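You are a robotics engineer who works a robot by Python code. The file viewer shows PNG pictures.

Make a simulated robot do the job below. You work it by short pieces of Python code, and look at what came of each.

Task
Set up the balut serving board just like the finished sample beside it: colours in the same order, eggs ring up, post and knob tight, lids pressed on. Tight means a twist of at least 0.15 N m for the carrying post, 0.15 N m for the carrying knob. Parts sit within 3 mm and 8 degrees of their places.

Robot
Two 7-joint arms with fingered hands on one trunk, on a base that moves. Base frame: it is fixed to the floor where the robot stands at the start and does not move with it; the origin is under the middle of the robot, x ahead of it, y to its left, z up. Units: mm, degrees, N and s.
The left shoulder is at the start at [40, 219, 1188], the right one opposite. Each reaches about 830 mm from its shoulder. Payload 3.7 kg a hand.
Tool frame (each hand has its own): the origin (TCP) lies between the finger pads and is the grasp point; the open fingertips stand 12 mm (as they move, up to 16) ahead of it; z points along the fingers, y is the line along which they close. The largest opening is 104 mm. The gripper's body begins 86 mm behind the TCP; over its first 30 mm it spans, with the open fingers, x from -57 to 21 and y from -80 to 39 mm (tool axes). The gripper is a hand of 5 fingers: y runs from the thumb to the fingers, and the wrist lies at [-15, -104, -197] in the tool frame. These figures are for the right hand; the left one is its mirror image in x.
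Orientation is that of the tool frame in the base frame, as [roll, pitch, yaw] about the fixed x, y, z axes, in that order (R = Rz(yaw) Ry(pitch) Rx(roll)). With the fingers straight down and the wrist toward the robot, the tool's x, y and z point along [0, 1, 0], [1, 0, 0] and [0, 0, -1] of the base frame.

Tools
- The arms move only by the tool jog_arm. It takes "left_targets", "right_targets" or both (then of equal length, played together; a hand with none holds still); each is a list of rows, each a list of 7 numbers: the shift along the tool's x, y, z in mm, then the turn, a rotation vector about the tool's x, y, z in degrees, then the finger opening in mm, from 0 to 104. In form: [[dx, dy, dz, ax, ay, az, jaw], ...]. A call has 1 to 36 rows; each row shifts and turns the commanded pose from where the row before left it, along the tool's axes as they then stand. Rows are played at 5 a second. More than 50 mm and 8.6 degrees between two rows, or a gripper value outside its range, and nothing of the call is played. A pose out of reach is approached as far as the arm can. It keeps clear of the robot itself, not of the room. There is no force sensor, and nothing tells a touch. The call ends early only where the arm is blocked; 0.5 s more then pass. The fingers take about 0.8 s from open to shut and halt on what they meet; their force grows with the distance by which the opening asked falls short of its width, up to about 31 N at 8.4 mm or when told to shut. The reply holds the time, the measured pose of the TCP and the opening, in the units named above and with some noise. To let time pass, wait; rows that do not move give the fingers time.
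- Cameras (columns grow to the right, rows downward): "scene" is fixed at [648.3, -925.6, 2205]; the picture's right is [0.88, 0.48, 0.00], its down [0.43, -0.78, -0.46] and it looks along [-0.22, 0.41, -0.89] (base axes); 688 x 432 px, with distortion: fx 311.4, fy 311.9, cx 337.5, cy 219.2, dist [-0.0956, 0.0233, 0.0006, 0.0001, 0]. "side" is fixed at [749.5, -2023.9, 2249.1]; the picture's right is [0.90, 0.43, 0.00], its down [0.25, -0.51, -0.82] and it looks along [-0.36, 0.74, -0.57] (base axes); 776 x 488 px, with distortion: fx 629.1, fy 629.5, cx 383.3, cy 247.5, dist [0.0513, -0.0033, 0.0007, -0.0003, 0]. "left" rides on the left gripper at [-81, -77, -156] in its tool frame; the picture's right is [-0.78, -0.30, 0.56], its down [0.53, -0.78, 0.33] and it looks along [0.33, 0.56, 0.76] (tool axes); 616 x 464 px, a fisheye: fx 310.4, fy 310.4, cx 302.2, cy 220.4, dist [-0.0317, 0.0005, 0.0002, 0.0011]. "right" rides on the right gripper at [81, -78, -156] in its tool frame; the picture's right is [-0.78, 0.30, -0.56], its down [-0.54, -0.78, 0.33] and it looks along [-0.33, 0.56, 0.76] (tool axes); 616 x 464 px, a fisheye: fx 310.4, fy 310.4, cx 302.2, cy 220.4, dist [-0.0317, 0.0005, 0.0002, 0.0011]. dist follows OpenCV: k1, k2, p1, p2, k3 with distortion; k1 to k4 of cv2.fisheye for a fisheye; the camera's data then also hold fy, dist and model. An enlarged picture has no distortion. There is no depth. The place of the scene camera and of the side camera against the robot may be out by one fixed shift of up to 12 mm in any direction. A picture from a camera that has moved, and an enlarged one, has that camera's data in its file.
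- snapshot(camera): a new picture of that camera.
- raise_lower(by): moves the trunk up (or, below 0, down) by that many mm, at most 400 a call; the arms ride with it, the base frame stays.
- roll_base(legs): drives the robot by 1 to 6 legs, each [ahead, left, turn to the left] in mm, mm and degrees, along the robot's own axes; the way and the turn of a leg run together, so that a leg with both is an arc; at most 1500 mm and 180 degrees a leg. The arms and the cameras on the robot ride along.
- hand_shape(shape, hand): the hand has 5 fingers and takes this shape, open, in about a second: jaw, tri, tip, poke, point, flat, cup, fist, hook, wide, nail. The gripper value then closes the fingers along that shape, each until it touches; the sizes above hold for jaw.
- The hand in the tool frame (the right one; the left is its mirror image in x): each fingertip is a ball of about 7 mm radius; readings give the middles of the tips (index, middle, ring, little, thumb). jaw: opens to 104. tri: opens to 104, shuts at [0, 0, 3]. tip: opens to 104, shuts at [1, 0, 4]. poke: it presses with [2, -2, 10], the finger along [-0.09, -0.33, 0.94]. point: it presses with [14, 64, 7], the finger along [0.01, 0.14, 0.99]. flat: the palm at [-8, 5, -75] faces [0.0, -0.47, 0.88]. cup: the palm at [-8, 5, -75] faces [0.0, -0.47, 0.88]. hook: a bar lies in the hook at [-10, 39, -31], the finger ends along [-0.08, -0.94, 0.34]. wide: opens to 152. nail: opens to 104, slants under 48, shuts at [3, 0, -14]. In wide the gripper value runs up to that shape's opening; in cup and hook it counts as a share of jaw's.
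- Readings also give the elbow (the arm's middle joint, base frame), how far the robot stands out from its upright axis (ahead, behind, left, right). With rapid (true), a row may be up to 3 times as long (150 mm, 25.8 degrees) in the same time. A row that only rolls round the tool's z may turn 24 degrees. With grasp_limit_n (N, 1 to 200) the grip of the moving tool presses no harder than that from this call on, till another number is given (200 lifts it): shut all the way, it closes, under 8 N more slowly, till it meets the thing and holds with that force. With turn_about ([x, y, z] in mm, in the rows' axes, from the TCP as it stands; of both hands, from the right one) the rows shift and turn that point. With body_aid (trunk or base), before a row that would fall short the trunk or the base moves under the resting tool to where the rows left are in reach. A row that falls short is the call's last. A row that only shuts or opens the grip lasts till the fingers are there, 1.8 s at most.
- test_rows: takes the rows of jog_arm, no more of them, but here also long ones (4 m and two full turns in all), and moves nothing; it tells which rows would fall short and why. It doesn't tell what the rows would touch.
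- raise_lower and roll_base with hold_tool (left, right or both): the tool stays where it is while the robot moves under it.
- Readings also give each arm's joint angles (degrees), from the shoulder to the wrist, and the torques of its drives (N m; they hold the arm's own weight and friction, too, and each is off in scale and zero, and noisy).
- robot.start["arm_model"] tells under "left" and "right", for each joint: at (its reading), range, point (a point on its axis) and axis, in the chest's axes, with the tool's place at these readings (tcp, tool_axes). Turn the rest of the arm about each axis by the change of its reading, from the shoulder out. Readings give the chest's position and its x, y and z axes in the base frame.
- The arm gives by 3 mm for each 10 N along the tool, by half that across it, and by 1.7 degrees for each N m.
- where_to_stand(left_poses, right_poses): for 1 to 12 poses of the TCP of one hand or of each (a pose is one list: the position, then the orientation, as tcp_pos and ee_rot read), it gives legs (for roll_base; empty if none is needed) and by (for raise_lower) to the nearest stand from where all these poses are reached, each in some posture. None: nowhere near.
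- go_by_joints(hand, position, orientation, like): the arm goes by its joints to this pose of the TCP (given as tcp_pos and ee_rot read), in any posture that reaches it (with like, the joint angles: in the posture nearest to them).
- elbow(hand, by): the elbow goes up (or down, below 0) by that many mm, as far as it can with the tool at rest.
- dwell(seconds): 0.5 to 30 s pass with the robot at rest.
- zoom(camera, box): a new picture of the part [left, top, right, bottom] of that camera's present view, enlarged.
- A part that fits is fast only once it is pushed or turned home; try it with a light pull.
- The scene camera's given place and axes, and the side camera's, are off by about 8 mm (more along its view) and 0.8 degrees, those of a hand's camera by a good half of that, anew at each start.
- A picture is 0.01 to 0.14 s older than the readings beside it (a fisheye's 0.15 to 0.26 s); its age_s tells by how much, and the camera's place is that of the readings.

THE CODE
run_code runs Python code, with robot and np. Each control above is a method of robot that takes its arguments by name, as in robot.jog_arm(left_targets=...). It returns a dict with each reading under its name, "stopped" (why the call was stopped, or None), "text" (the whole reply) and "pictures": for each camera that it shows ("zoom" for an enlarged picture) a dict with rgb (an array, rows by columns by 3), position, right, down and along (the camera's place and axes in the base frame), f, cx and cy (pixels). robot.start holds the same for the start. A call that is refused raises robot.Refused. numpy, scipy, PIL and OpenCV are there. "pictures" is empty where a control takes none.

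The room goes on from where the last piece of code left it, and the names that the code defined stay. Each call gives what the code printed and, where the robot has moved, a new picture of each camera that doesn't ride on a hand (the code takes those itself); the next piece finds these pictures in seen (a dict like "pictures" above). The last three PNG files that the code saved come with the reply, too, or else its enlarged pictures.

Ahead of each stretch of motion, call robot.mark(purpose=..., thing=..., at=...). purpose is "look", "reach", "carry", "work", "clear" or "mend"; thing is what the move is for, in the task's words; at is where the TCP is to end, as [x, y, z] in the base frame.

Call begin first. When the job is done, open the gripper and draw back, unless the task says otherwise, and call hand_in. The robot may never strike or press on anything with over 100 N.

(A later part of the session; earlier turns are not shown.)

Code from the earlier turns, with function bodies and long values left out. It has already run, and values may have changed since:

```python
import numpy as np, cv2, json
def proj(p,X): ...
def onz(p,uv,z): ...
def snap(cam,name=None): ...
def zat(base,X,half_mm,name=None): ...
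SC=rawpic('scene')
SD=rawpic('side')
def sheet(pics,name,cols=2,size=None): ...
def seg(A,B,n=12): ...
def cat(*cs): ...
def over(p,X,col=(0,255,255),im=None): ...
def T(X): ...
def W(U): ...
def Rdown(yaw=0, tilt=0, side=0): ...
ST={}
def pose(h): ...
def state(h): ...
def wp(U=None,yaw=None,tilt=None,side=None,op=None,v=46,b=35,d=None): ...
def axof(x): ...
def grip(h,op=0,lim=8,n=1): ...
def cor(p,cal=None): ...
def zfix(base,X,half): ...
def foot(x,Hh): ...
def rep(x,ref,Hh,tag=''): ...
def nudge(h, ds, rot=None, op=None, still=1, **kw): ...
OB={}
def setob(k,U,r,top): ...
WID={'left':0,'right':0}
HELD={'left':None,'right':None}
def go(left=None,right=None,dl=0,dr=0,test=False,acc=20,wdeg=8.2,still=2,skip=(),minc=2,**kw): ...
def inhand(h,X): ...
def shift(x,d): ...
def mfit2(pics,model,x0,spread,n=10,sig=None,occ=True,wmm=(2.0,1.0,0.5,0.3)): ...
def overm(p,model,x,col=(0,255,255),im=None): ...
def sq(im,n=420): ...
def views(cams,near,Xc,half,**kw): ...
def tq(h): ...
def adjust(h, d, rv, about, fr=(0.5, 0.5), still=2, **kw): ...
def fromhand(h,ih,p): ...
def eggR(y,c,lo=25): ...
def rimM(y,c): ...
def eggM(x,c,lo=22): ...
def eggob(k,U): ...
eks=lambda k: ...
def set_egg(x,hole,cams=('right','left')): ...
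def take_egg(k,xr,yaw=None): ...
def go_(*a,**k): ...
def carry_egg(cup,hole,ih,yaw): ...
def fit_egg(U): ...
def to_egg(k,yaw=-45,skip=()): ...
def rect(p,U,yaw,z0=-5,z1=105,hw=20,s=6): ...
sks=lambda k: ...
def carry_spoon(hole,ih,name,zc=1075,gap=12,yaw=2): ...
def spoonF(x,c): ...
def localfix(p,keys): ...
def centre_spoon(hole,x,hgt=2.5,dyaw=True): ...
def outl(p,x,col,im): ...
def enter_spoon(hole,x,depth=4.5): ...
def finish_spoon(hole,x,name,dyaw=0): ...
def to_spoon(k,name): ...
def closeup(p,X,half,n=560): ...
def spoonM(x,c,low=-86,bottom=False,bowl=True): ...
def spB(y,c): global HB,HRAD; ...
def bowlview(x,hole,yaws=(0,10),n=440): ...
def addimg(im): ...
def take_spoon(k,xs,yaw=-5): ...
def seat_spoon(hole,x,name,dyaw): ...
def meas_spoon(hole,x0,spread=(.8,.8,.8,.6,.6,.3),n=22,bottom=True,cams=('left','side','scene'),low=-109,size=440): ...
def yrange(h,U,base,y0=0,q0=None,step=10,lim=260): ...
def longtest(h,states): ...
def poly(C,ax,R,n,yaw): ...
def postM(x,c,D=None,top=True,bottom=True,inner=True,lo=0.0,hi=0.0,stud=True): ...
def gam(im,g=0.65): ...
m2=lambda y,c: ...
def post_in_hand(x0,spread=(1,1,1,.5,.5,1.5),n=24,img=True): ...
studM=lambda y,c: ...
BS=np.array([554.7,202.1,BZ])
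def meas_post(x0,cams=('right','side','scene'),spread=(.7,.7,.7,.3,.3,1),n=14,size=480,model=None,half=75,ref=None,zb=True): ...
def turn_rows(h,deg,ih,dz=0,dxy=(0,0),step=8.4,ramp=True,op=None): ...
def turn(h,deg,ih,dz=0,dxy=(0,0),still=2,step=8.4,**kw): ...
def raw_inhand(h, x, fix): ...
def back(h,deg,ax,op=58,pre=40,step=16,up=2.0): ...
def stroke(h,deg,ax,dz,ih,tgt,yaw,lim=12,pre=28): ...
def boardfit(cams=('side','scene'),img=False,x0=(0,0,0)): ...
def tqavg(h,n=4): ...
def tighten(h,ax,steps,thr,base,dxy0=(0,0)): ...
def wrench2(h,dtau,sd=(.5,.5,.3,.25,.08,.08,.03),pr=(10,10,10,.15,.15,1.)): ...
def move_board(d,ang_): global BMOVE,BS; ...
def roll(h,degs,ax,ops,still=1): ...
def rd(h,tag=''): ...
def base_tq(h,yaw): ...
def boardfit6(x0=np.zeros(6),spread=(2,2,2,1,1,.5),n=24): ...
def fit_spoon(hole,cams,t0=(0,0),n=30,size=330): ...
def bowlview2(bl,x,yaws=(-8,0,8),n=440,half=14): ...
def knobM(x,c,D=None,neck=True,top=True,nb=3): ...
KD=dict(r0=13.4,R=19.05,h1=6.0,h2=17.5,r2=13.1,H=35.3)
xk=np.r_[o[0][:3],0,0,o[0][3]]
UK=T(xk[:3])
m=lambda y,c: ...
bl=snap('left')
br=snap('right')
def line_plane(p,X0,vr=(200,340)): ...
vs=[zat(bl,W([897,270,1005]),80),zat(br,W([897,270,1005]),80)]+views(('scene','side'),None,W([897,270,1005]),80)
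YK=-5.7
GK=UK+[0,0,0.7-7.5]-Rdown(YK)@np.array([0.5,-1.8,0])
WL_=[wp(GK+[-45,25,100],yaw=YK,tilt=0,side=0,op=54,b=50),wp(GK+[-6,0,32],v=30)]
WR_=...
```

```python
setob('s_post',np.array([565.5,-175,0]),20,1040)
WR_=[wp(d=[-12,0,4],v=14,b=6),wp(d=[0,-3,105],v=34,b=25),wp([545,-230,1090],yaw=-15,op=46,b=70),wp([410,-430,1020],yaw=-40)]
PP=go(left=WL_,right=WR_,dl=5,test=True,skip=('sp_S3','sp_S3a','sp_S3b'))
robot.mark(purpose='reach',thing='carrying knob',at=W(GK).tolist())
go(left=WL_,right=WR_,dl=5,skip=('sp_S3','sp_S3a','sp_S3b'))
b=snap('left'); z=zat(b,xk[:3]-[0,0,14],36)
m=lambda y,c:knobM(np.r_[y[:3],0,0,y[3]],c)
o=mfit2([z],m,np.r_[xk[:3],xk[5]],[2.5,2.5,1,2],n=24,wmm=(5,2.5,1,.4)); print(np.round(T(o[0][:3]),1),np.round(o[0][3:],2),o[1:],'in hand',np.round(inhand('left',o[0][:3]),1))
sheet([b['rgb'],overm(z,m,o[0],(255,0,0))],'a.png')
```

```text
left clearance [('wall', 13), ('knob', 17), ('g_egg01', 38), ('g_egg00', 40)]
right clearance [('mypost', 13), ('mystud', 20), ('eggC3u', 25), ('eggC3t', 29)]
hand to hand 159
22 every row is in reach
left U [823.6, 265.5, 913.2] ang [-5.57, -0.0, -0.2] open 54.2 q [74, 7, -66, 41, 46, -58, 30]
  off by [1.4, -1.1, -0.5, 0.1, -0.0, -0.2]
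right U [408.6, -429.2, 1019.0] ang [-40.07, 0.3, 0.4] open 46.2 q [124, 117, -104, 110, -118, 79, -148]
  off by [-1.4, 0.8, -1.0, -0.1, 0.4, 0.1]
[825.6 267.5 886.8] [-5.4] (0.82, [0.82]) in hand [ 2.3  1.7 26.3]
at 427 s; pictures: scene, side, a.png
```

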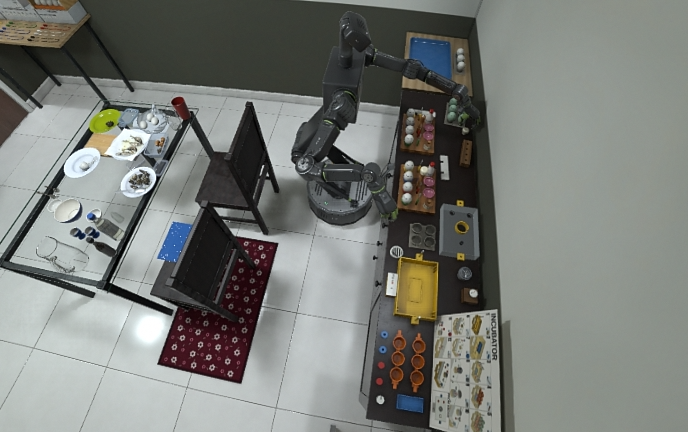

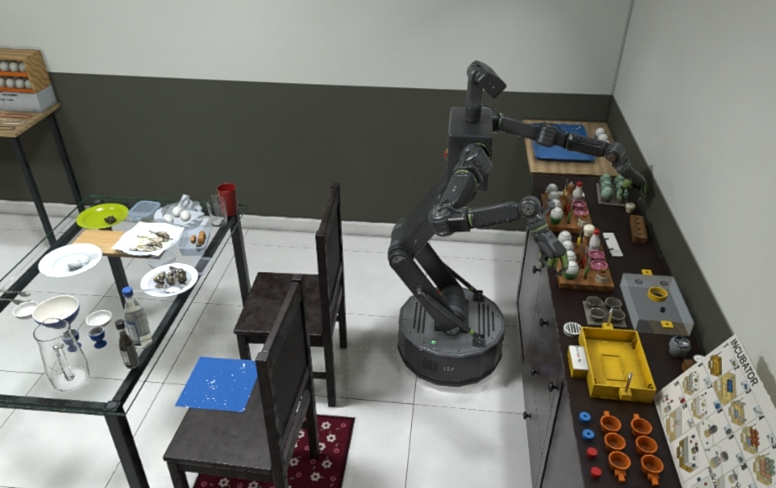

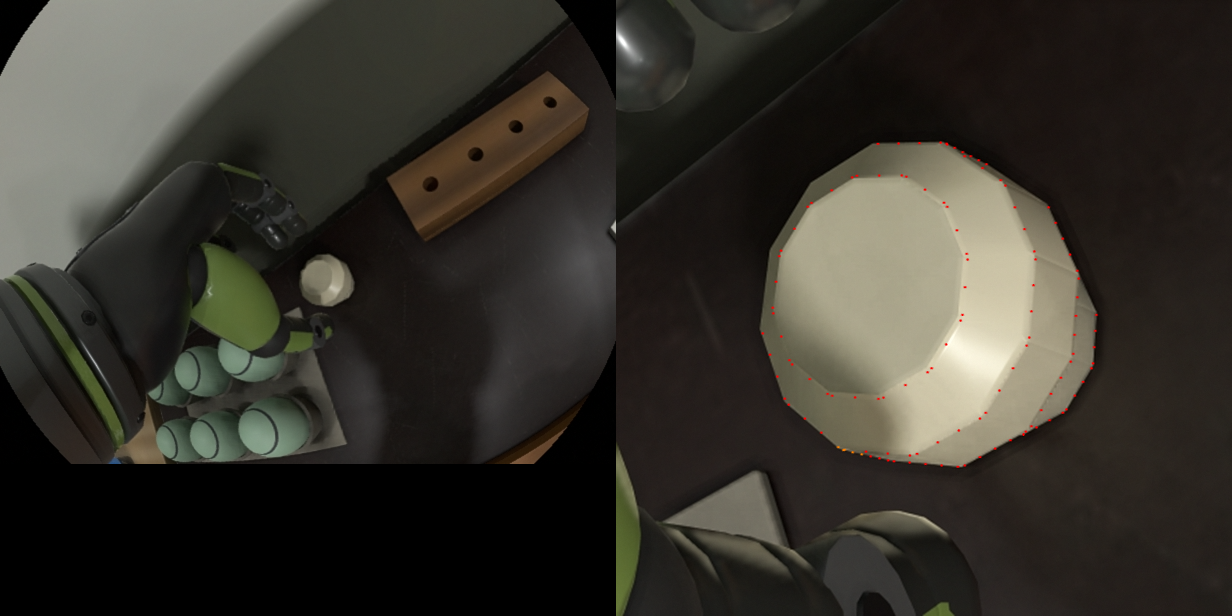

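```python
s=state('left'); d=Rdown(*s[3:6])@np.array([1.55,3.0,32.8])
go(left=[wp(d=d*[1,1,.45],v=14,b=5),wp(d=d*[0,0,.55],op=50,v=14)],still=0,skip=('knob',))
grip('left',0,10,n=2)
def knobM(x,c,D=None,neck=True,top=True,nb=3,far=4):
    D=D or KD; C=np.array(x[:3]); ax=axof(x); z=ax/np.linalg.norm(ax); n=12; cs=[]
    V0,N,_=poly(C,z,D['r0'],n,x[5]); V1=poly(C-z*D['h1'],z,D['R'],n,x[5])[0]; V2=V1-z*(D['h2']-D['h1']); V3=poly(C-z*D['H'],z,D['r2'],n,x[5])[0]
    f=np.einsum('ij,ij->i',c-V1,N); k=int(f.argmax()); vis=f>0; steep=(c-C)@z/np.linalg.norm(c-C)>0.76
    sg=lambda A,B,m:seg(A+(B-A)*.08,B-(B-A)*.08,m)
    if top: cs+=[sg(V0[i],V0[(i+1)%n],3) for i in range(n)]
    cs+=[sg(V1[(k+i)%n],V1[(k+i+1)%n],4) for i in (range(12) if steep else range(-4,5))]
    cs+=[sg(V2[(k+i)%n],V2[(k+i+1)%n],5) for i in range(-2,3)]
    a=k-2-int(vis[(k-3)%n]); b=k+3+int(vis[(k+3)%n]); cs+=[seg(V1[i%n],V2[i%n],6) for i in(a,b)]
    if neck: cs+=[sg(V3[(k+i)%n],V3[(k+i+1)%n],5) for i in range(-(nb//2),nb//2+1)]
    return cat(*cs)
def knob_in_hand(x0,spread=(1,1,1,1,1,2),n=24):
    b=snap('left'); z=zat(b,x0[:3]-[0,0,14],34); o=mfit2([z],knobM,x0,list(spread),n=n,wmm=(3,1.5,.7,.3)); x=o[0]
    print(np.round(T(x[:3]),1),'tilt',np.round(T([x[3],x[4],0])[:2],2),'yaw',round(x[5],1),o[1:],'in hand top',np.round(inhand('left',x[:3]),2),'foot',np.round(inhand('left',W(foot(x[:5],KD['H']))),2))
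    sheet([overm(z,knobM,x,(255,0,0)),sq(zat(SD,x[:3],40),616)],'a.png',cols=2); return x
p,R=pose('left'); xk=knob_in_hand(np.r_[p+R@[0.3,-1.8,-7],0,0,-5.4])
```

```text
left U [825.8, 267.1, 880.2] ang [-5.57, -0.0, -0.1] open 50.3 q [72, 5, -66, 35, 46, -54, 28]
  off by [-1.0, 0.5, -0.2, -0.0, -0.0, 0.1]
left U [825.7, 267.1, 879.8] ang [-5.57, -0.0, -0.1] open 30.2 q [72, 5, -66, 35, 46, -54, 28]
  tips [-9.4, 21.0, 4.0] [9.3, 21.5, 3.7] [-0.1, -24.3, 2.9]
[824.6 265.3 887.7] tilt [-0.5 -0.7] yaw -6.1 (0.86, [0.86]) in hand top [-1.9 -0.9 -7.9] foot [-1.4 -0.7 27.4]
at 430 s; pictures: scene, side, a.png
```

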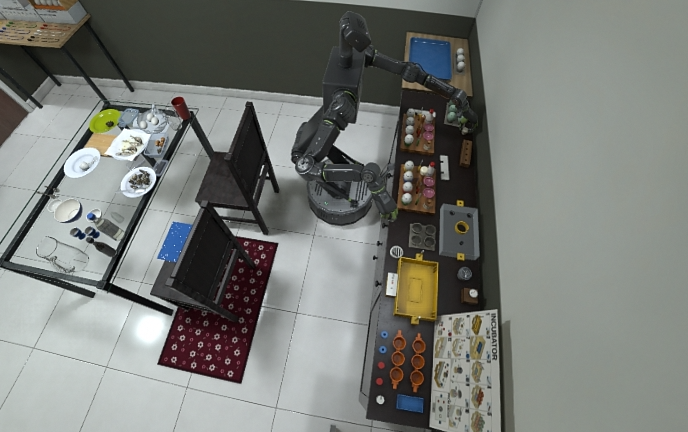

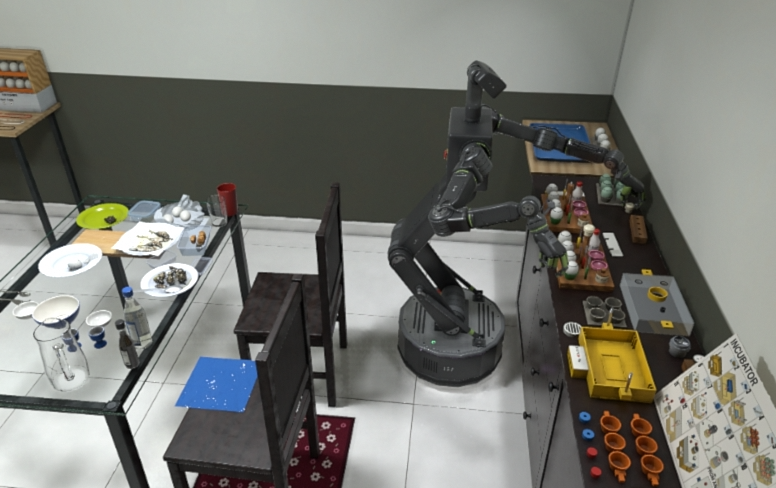

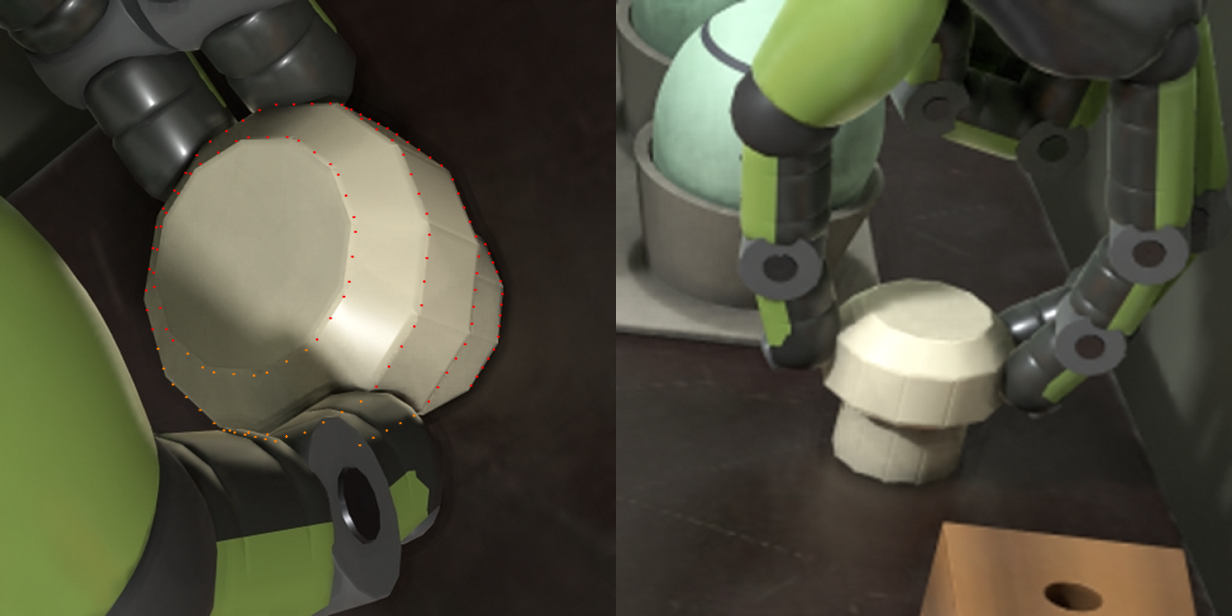

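```python
OB.pop('knob'); WID['left']=32; HELD['left']=(13,28); KH=KD['H']
PT=BS+[-0.3,0,125]     # middle of the post's top face
IHK=np.array([-1.2,-1.0,-7.9]); Y0=60
Uh=PT+[0,0,12+12+27.4]-Rdown(Y0)@[IHK[0],IHK[1],0]
W1=[wp(d=[-8,0,45],v=26,b=20),wp([720,245,1045],yaw=15,b=60),wp(Uh+[25,5,16],yaw=Y0-4,tilt=0,side=0,b=14),wp(Uh,yaw=Y0,v=18)]
S=[[720,245,1045,15,0,0,0],[*Uh,Y0,0,0,0],[*Uh[:2],1036,Y0,0,0,0]]+[[*Uh[:2],1034,y,0,0,0] for y in list(range(30,-211,-30))+list(range(-180,121,30))]
t=longtest('left',S); print(t)
robot.mark(purpose='carry',thing='carrying knob',at=W(PT+[0,0,32]).tolist())
go(left=W1)
def both(x,c,**k): return knobM(x,c,**k)
def meas_knob(x0,cams=('left','side','scene'),spread=(.7,.7,.7,.6,.6,1.5),n=16,size=520,half=30):
    vs=views(cams,BS,x0[:3]-[0,0,20],half,verbose=False)
    x,sc,Q=mfit2(vs,knobM,x0,list(spread),n=n,wmm=(2.0,1.0,.5,.3)); rep(x[:5],PT,KH,str(Q)+' yaw %.1f'%x[5]); pm=np.r_[W(PT),0,0,16]
    sheet([sq(over(v,postM(pm,cor(v)['position'],bottom=False,lo=95)[0],(255,255,0),overm(v,knobM,x,(255,0,0))),size) for v in vs],'a.png',cols=len(vs)); return x,vs
p,R=pose('left'); xk,vs=meas_knob(np.r_[p+R@IHK,0,0,Y0-0.5],spread=(1.5,1.5,1.5,.7,.7,1.5),n=24,half=38)
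```

```text
every row is in reach
left fingertips at the last pose, as now bent (base frame): [[448.0, 390.0, 1031.0], [436.0, 376.0, 1031.0], [447.0, 346.0, 1097.0], [440.0, 337.0, 1103.0], [477.0, 353.0, 1032.0]]
left U [551.4, 200.6, 1056.6] ang [59.93, 0.2, -0.1] open 29.8 q [108, 4, -98, 94, 87, -113, 144]
  off by [-1.4, -0.1, 1.2, -0.1, 0.2, -0.1]
[0.74, 0.71, 0.61] yaw 59.6 top [-1.9, 1.93, 60.48] tilt [-0.95, 1.22] foot [-1.31, 1.18, 25.19]
at 433 s; pictures: scene, side, a.png
```

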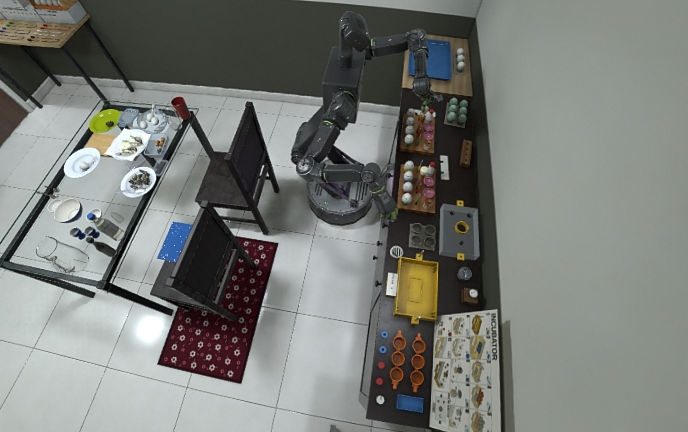

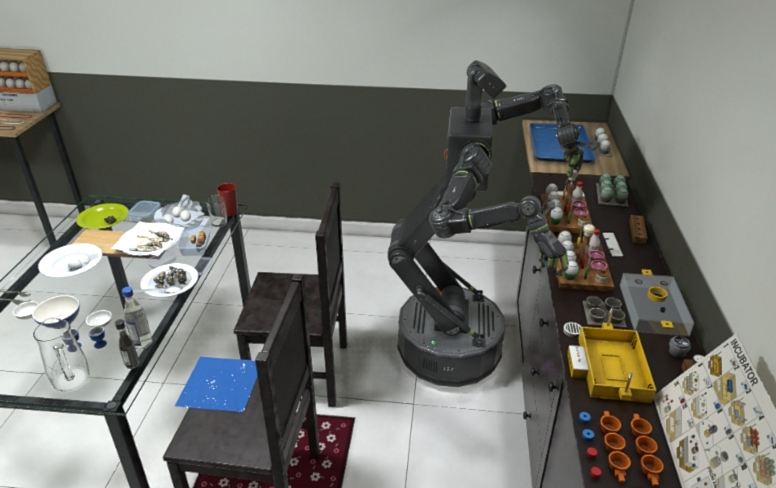

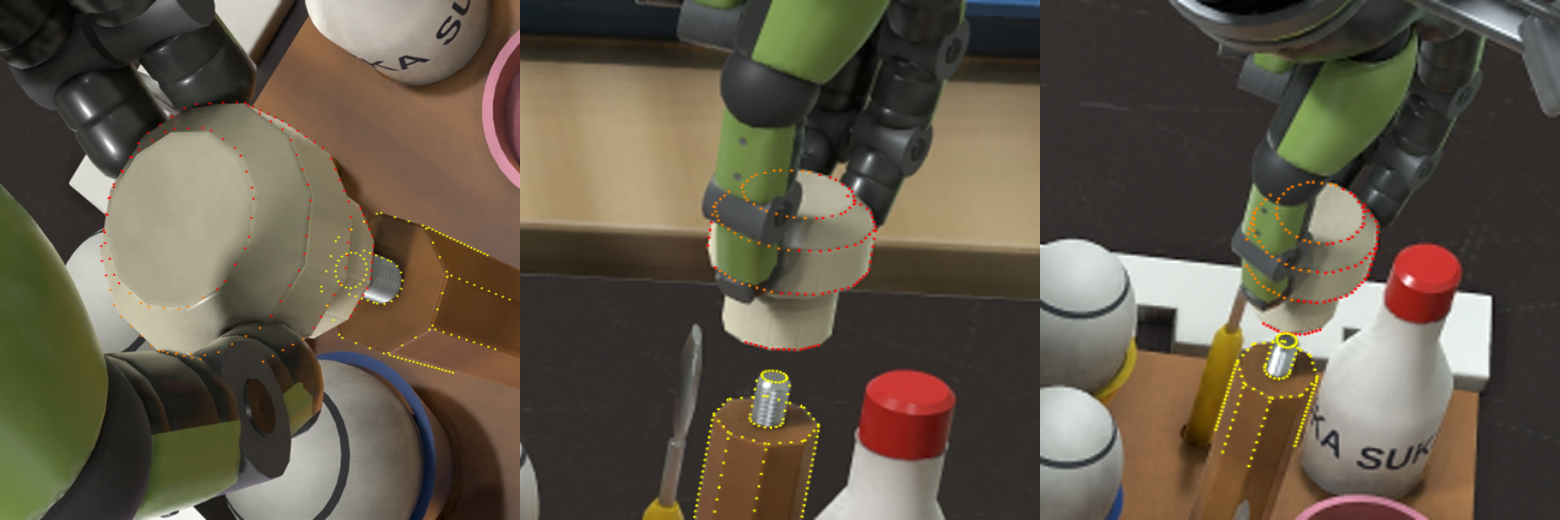

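```python
F=foot(xk[:5],KH); f=F-PT; t=T([xk[3],xk[4],0]); rv=np.array([t[1],-t[0],0])*0.9
adjust('left',[-f[0],-f[1],14-f[2]],rv,F-state('left')[:3],fr=[.4,.35,.25])
xk,vs=meas_knob(np.r_[W(PT+[0,0,14+KH]),0,0,xk[5]])
```

```text
left U [554.4, 199.8, 1046.2] ang [59.92, 0.7, 1.2] open 29.8 q [111, 2, -104, 92, 90, -108, 144]
[0.81, 0.54, 0.62] yaw 59.4 top [-0.31, 0.54, 48.64] tilt [-0.06, -0.37] foot [-0.27, 0.77, 13.34]
at 434 s; pictures: scene, side, a.png
```

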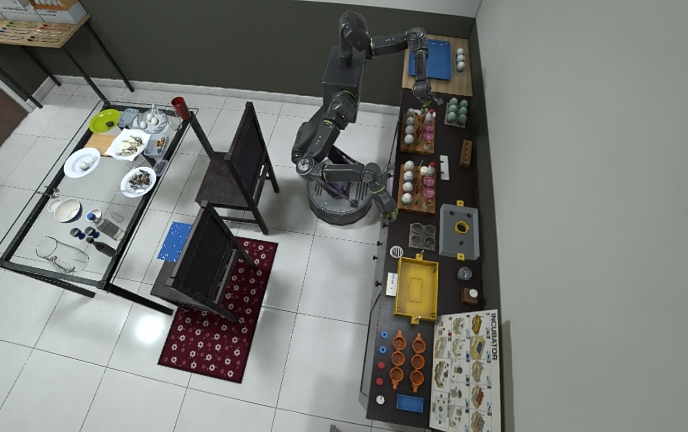

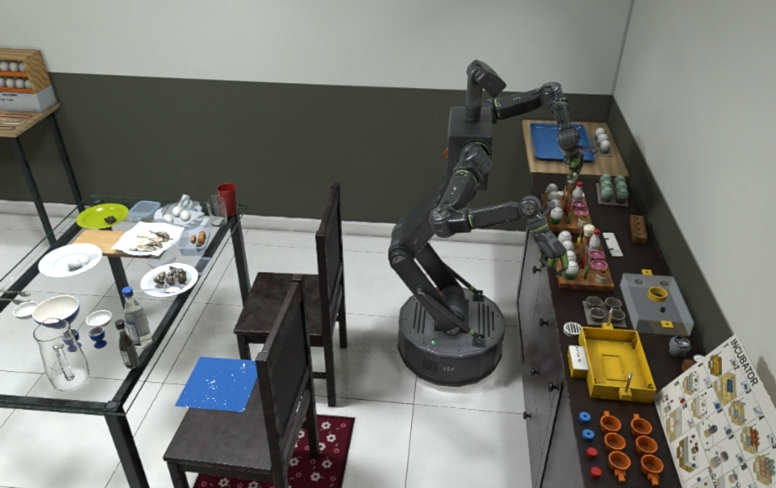

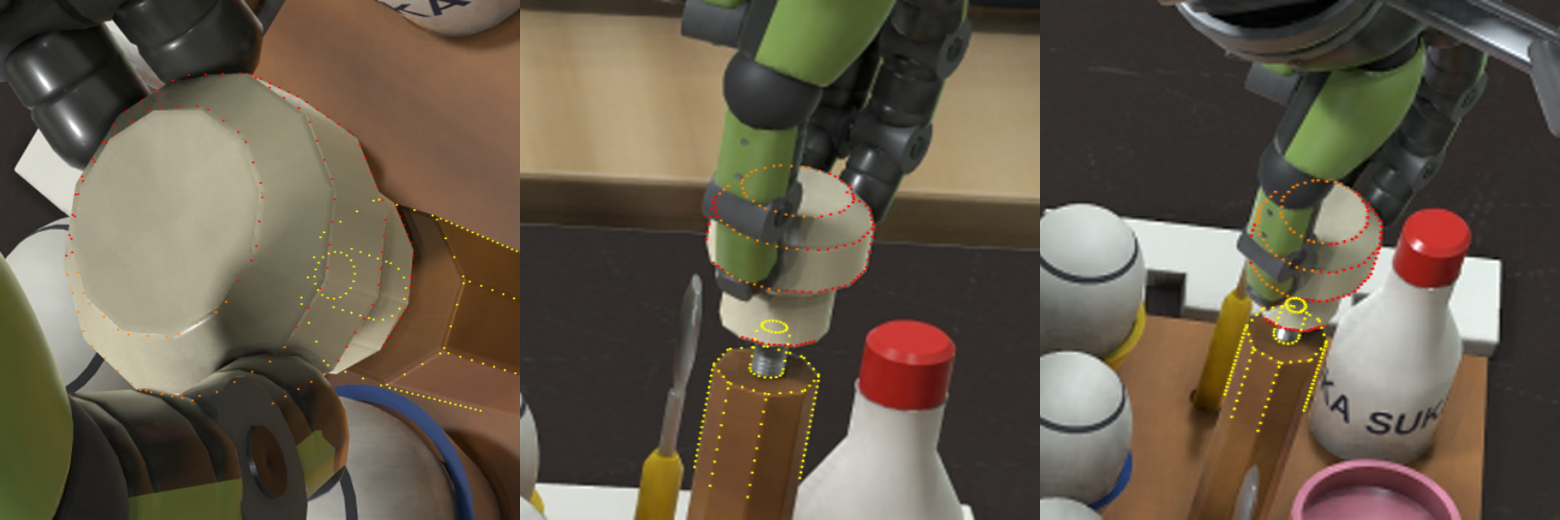

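```python
t0=tq('left'); f=foot(xk[:5],KH)-PT
ds=[[-f[0],-f[1],-0.8],[0,0,-1.5],[0,0,-2.5],[0,0,-2.5],[0,0,-1.5]]
nudge('left',ds,still=2); print(tq('left'),wrench2('left',tq('left')-t0)[0])
xk,vs=meas_knob(shift(xk,np.sum(ds,0)),spread=(.5,.5,1.2,.5,.5,1)); print(raw_inhand('left',xk,vs[0]['fix']))
```

```text
left U [553.9, 199.4, 1037.0] ang [59.82, 0.6, 1.3] open 27.6 q [115, 0, -110, 92, 95, -102, 144]
[13.1  2.2  5.3 -3.  -0.4 -0.5  0.1] [-1.584, 1.371, 2.532, 0.125, 0.049, -0.042]
[0.86, 0.65, 0.53] yaw 60.1 top [0.16, 0.08, 40.3] tilt [-0.39, -0.38] foot [0.4, 0.31, 5.0]
[-1.5 -1.6 -7.1]
at 436 s; pictures: scene, side, a.png
```

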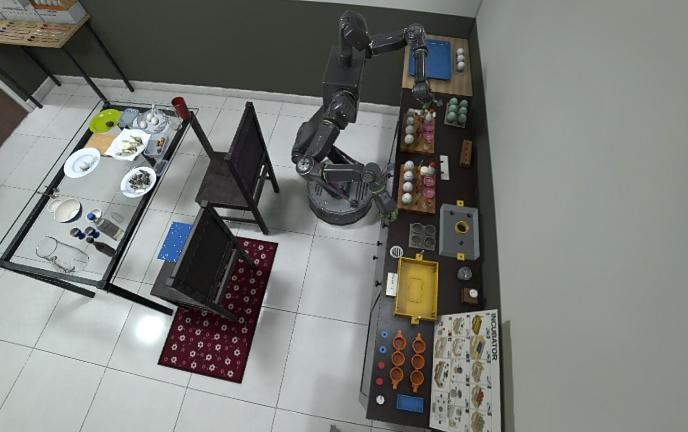

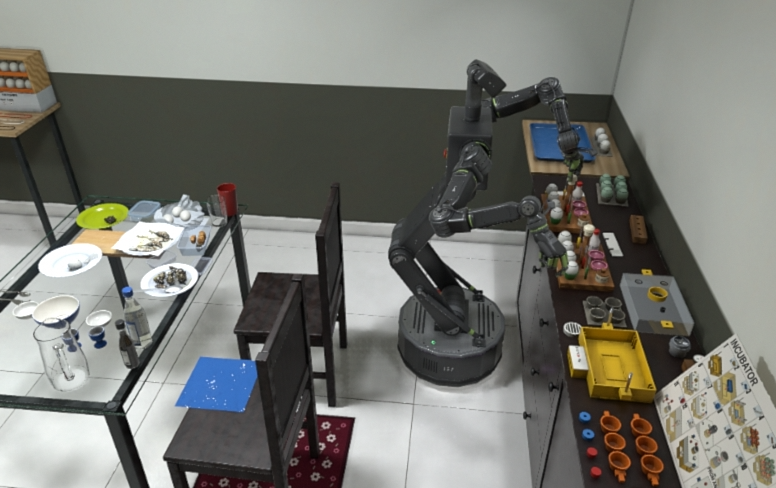

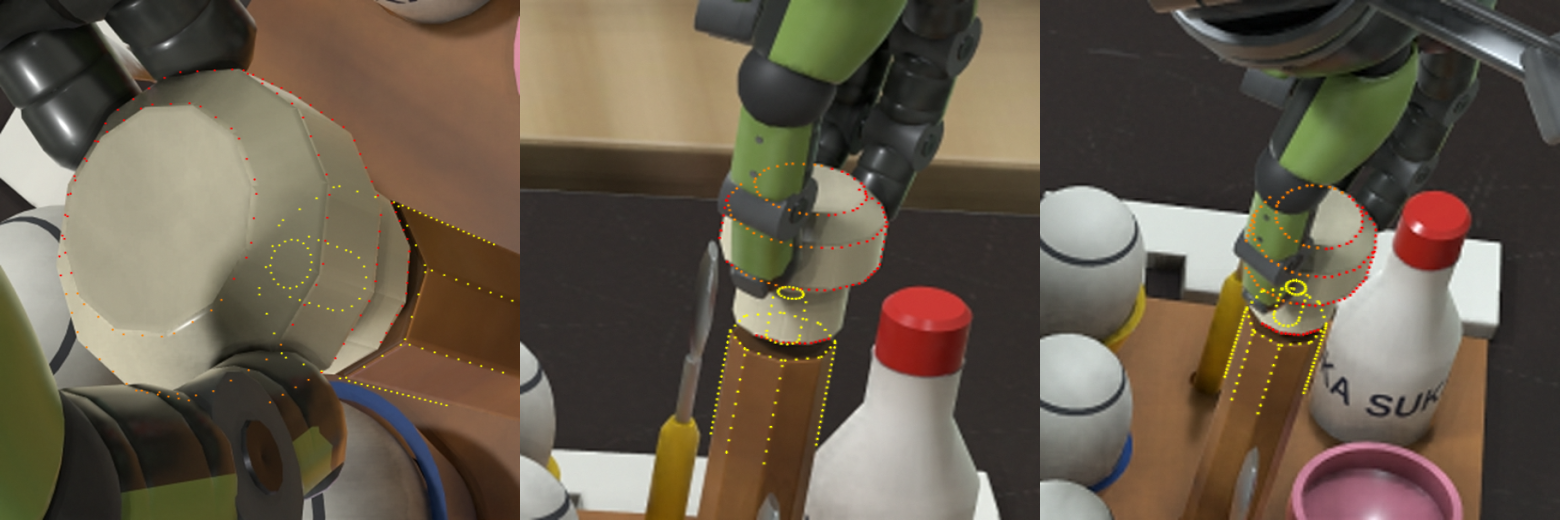

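```python
robot.mark(purpose='work',thing='carrying knob',at=W(PT+[0,0,28]).tolist())
AK=np.array([-0.7,-1.1,3.5])
nudge('left',[[0,0,-1.6]],still=0)
turn('left',135,AK,dz=-0.5); print(tq('left'),[ST['left_fingertips'][i] for i in(0,1,4)])
x0=xk.copy(); x0[5]-=134; x0[2]-=0.5
xk,vs=meas_knob(x0,spread=(.6,.6,.7,.4,.4,3)); print(raw_inhand('left',xk,vs[0]['fix'])); b6=boardfit6(spread=(1,1,1,.5,.5,.3),n=8)
```

```text
left U [553.9, 199.3, 1036.7] ang [59.92, 0.6, 1.2] open 27.6 q [115, 0, -110, 92, 95, -102, 144]
left U [554.6, 195.8, 1036.6] ang [-75.39, 0.8, 1.4] open 28.6 q [106, 34, -103, 105, 106, -45, -9]
[12.2 -2.2  7.3 -0.8  0.5  1.5  0.1] [[-9.9, 20.0, 3.5], [9.6, 20.3, 3.6], [-1.6, -25.8, 3.7]]
[0.89, 0.61, 0.53] yaw -73.2 top [0.31, 0.35, 39.52] tilt [-0.28, -0.17] foot [0.49, 0.45, 4.22]
[-1.2 -4.3 -6.9]
board shift [ 0.   0.1 -0.2] rot [0.  0.1 0. ] [0.68, 0.73]
post at finger height [553.8 199.3 993.7] in hand [ 573.9 -294.3   30.2]
at 440 s; pictures: scene, side, a.png, b.png
```

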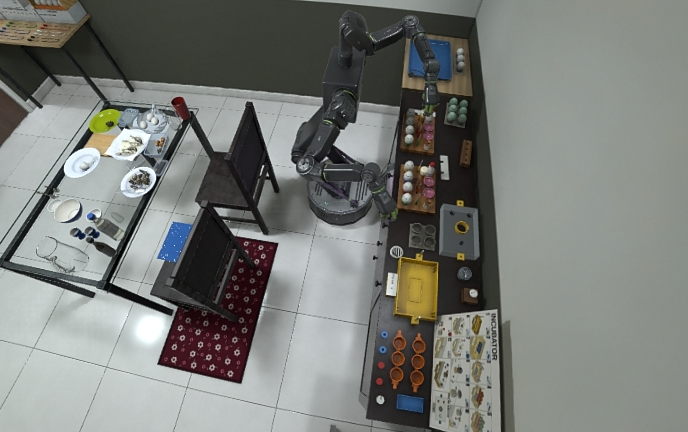

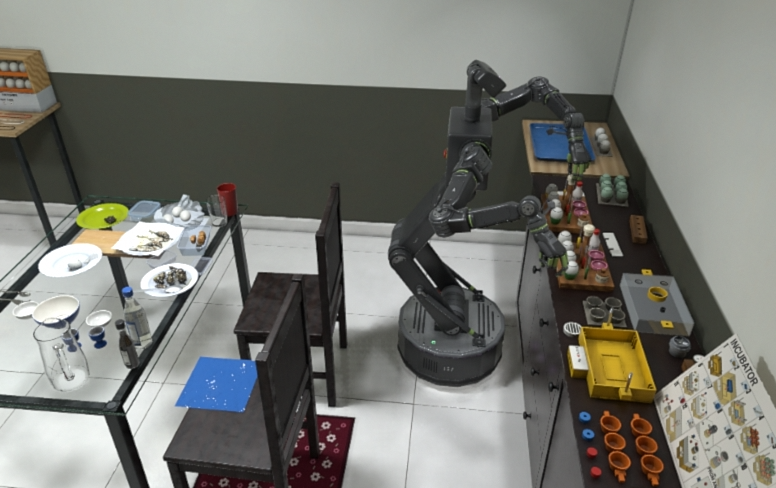

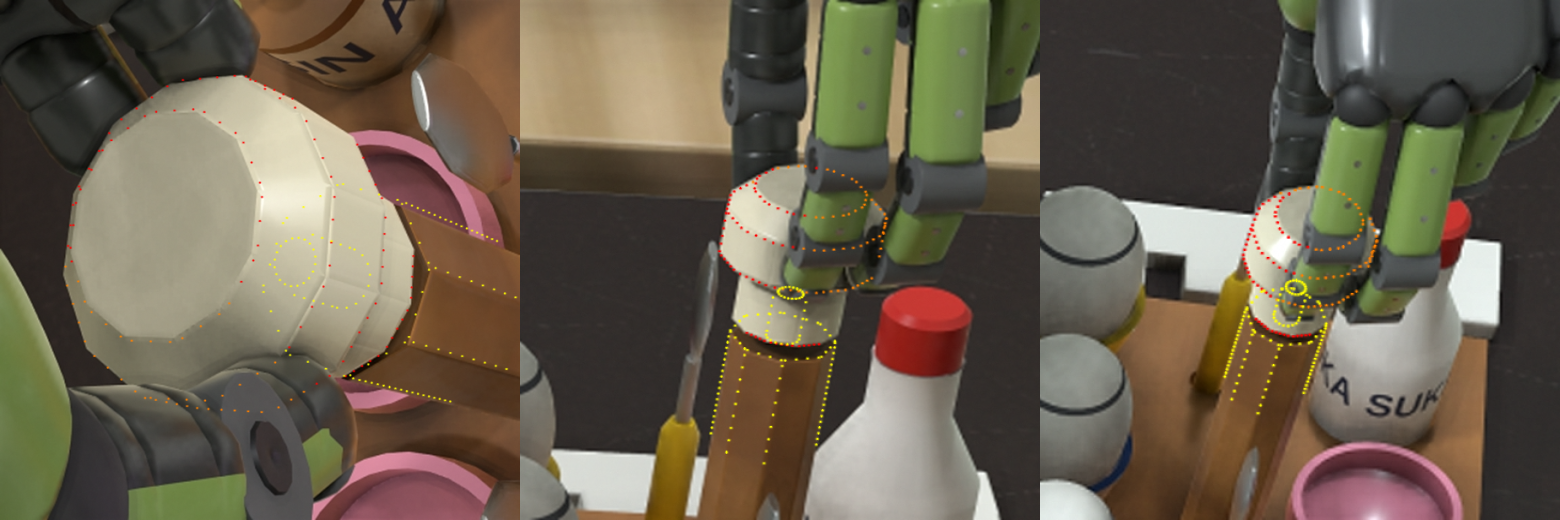

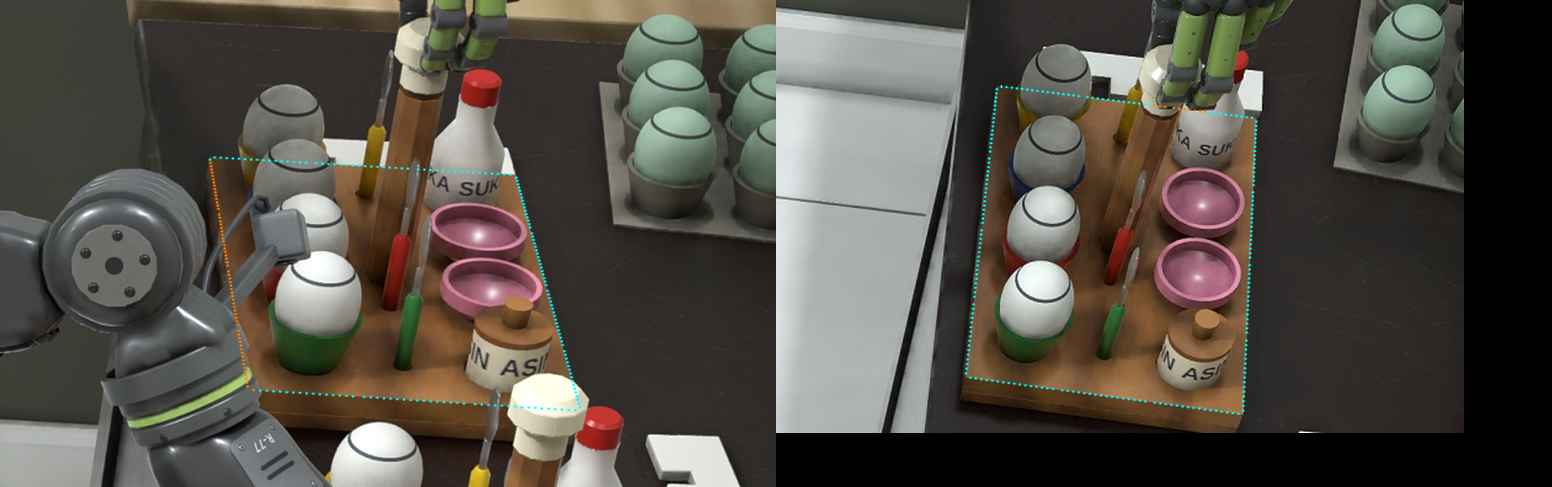

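```python
KT=133.3
s=state('left'); d=Rdown(*s[3:6])@np.array([0,-1.3,0]); nudge('left',[d],still=0)
turn('left',135,AK+[0,-0.4,0],dz=-0.5); print(tq('left'),[ST['left_fingertips'][i] for i in(0,1,4)])
x0=xk.copy(); x0[5]-=135; x0[2]-=0.5
xk,vs=meas_knob(x0,spread=(.6,.6,.7,.4,.4,3)); print(raw_inhand('left',xk,vs[0]['fix'])); print({k:v for k,v in ST.items() if 'allow' in k})
```

```text
left U [554.8, 196.0, 1036.6] ang [-75.49, 0.9, 1.4] open 28.6 q [106, 34, -103, 105, 106, -45, -9]
left U [552.8, 199.8, 1035.7] ang [149.79, 1.2, 1.7] open 30.2 q [105, -5, -112, 54, 134, -115, -154]
[15.   0.6  4.7 -1.9  0.9 -1.  -0. ] [[-8.7, 21.4, 3.7], [9.1, 21.3, 4.1], [-1.4, -24.1, 3.1]]
[0.79, 0.54, 0.52] yaw -208.9 top [-0.12, -0.13, 39.98] tilt [-0.14, 0.45] foot [-0.03, -0.41, 4.68]
[-0.5 -2.  -8.6]
{"left joints allow a turn about the tool's z of": [20.0, -150.0], "right joints allow a turn about the tool's z of": [70.0, -20.0]}
at 445 s; pictures: scene, side, a.png
```

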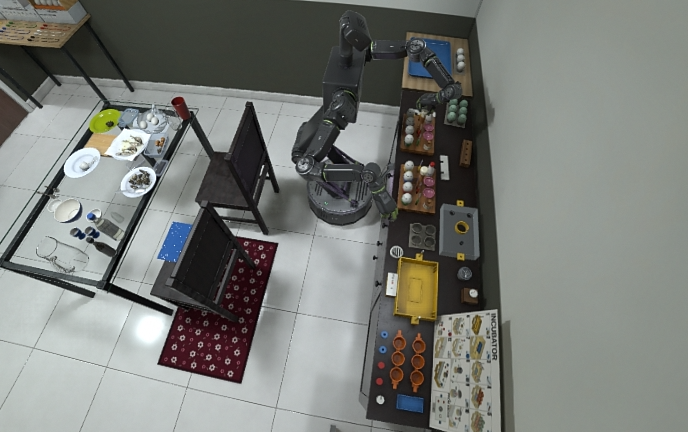

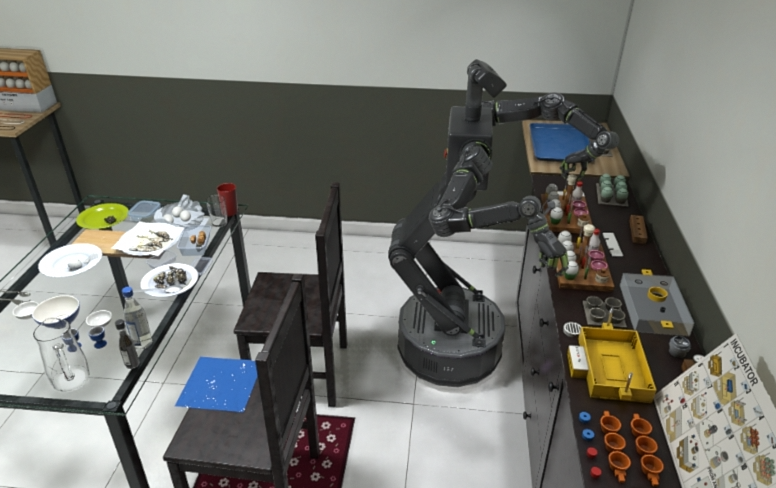

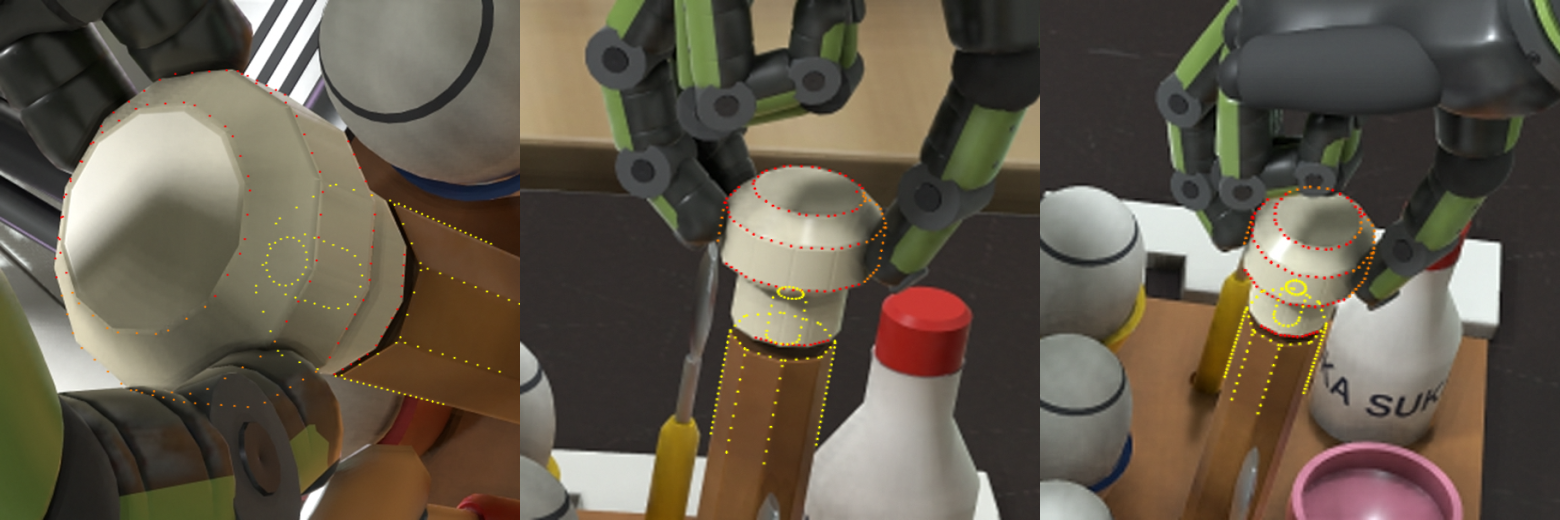

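```python
KT=269
print(longtest('left',[np.r_[state('left')[:3],y,0,0,60] for y in range(-180,121,30)]))
back('left',330,[-0.7,-1.3,0],op=70,pre=54,up=1.5)
def knob_height(yaw0,n=14):
    vs=views(('side','scene'),BS,W(PT+[0,0,14]),22); m=lambda y,c:knobM(np.r_[y[:3],0,0,y[3]],c,nb=5)
    o=mfit2(vs,m,np.r_[W(PT+[0,0,KH+3.5]),yaw0],[.2,.2,1.2,3],sig=np.array([.25,.25,5,15]),n=n,wmm=(2,1,.5,.3)); print('  coaxial fit: foot',np.round(T(o[0][:3])-PT-[0,0,KH],2),'yaw',round(o[0][3],1),o[2]); return o[0]
xk,vs=meas_knob(xk,spread=(.5,.5,.7,.3,.3,2)); ih=raw_inhand('left',xk,vs[0]['fix']); print(ih); kh=knob_height(xk[5])
```

```text
every row is in reach
left fingertips at the last pose, as now bent (base frame): [[449.0, 387.0, 1031.0], [437.0, 374.0, 1031.0], [445.0, 345.0, 1100.0], [439.0, 334.0, 1104.0], [477.0, 351.0, 1032.0]]
left U [553.1, 198.4, 1037.1] ang [119.81, 0.5, 1.8] open 54.7 q [120, -14, -133, 63, 140, -104, 172]
[0.85, 0.5, 0.47] yaw -209.2 top [-0.06, -0.13, 39.93] tilt [-0.58, 0.45] foot [0.29, -0.41, 4.64]
[-2.2 -1.5 -6.3]
  coaxial fit: foot [0.1 0.2 4.2] yaw -211.9 [0.53, 0.53]
at 451 s; pictures: scene, side, a.png
```

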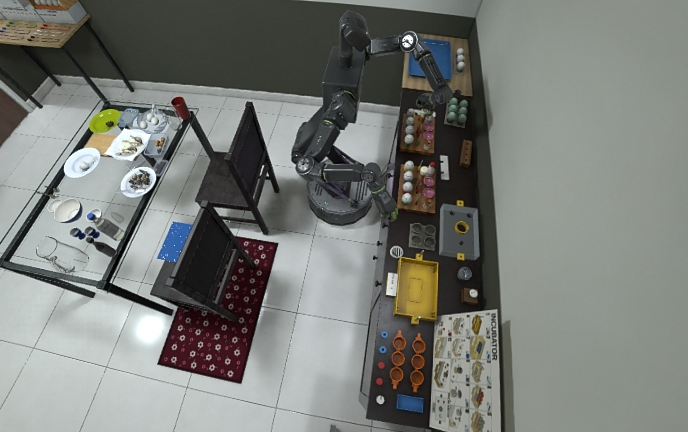

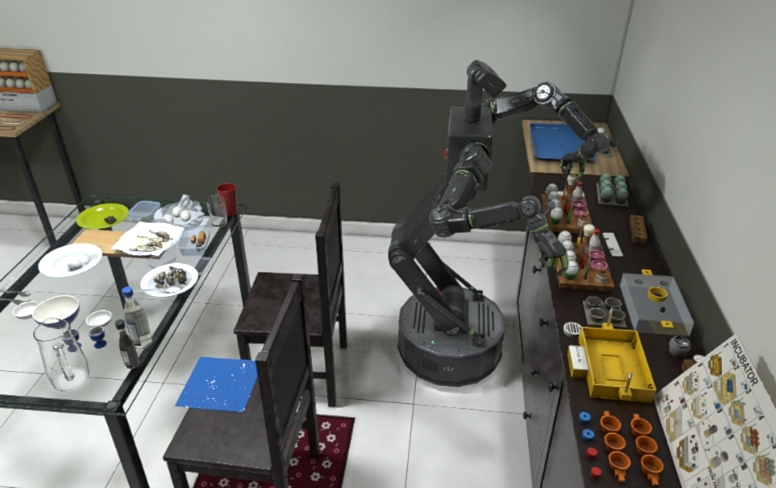

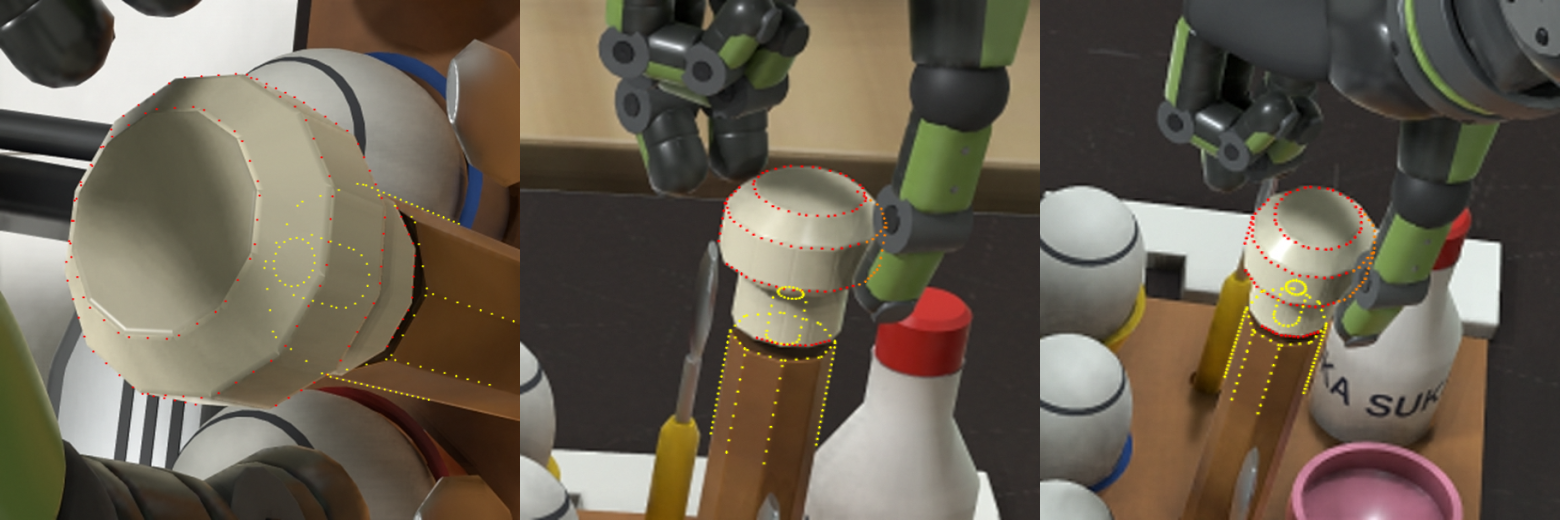

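```python
AK=np.array([-0.7,-1.4,3.5]); TG=(-0.9,-1.5,-7.6)
stroke('left',328,AK,-1.4,ih,TG,118.5,lim=10,pre=46)
back('left',328,[-0.7,-1.4,0],op=70,pre=54,up=0.3)
x0=xk.copy(); x0[2]-=1.2
xk,vs=meas_knob(x0,spread=(.5,.5,.7,.3,.3,3)); ih=raw_inhand('left',xk,vs[0]['fix']); print(ih); kh=knob_height(xk[5]); b6=boardfit6(spread=(1,1,1,.5,.5,.3),n=6)
```

```text
grip 31.1 [[-8.9, 21.0, 4.6], [9.3, 22.1, 3.6], [-0.4, -24.5, 3.3]]
left U [553.3, 198.8, 1034.2] ang [150.53, 0.2, 0.5] open 30.7 q [105, -4, -110, 55, 131, -115, -152]
  end [17.   1.1  5.6 -2.9  0.5 -0.8  0. ] [[-8.9, 20.8, 3.7], [9.0, 21.2, 3.3], [-1.4, -24.7, 2.5]]
left U [554.7, 200.4, 1035.8] ang [118.53, 0.0, 0.6] open 53.8 q [121, -14, -134, 64, 140, -103, 172]
[0.8, 0.52, 0.55] yaw -203.5 top [-0.2, -0.24, 38.83] tilt [-0.95, 0.16] foot [0.39, -0.33, 3.54]
[-0.2 -2.5 -5.8]
  coaxial fit: foot [0.2 0.2 2.9] yaw -201.8 [0.59, 0.56]
board shift [-0.   0.1 -0.2] rot [0. 0. 0.] [0.69, 0.77]
post at finger height [553.8 199.2 993.8] in hand [ 573.3 -294.6   29.5]
at 469 s; pictures: scene, side, a.png, b.png
```

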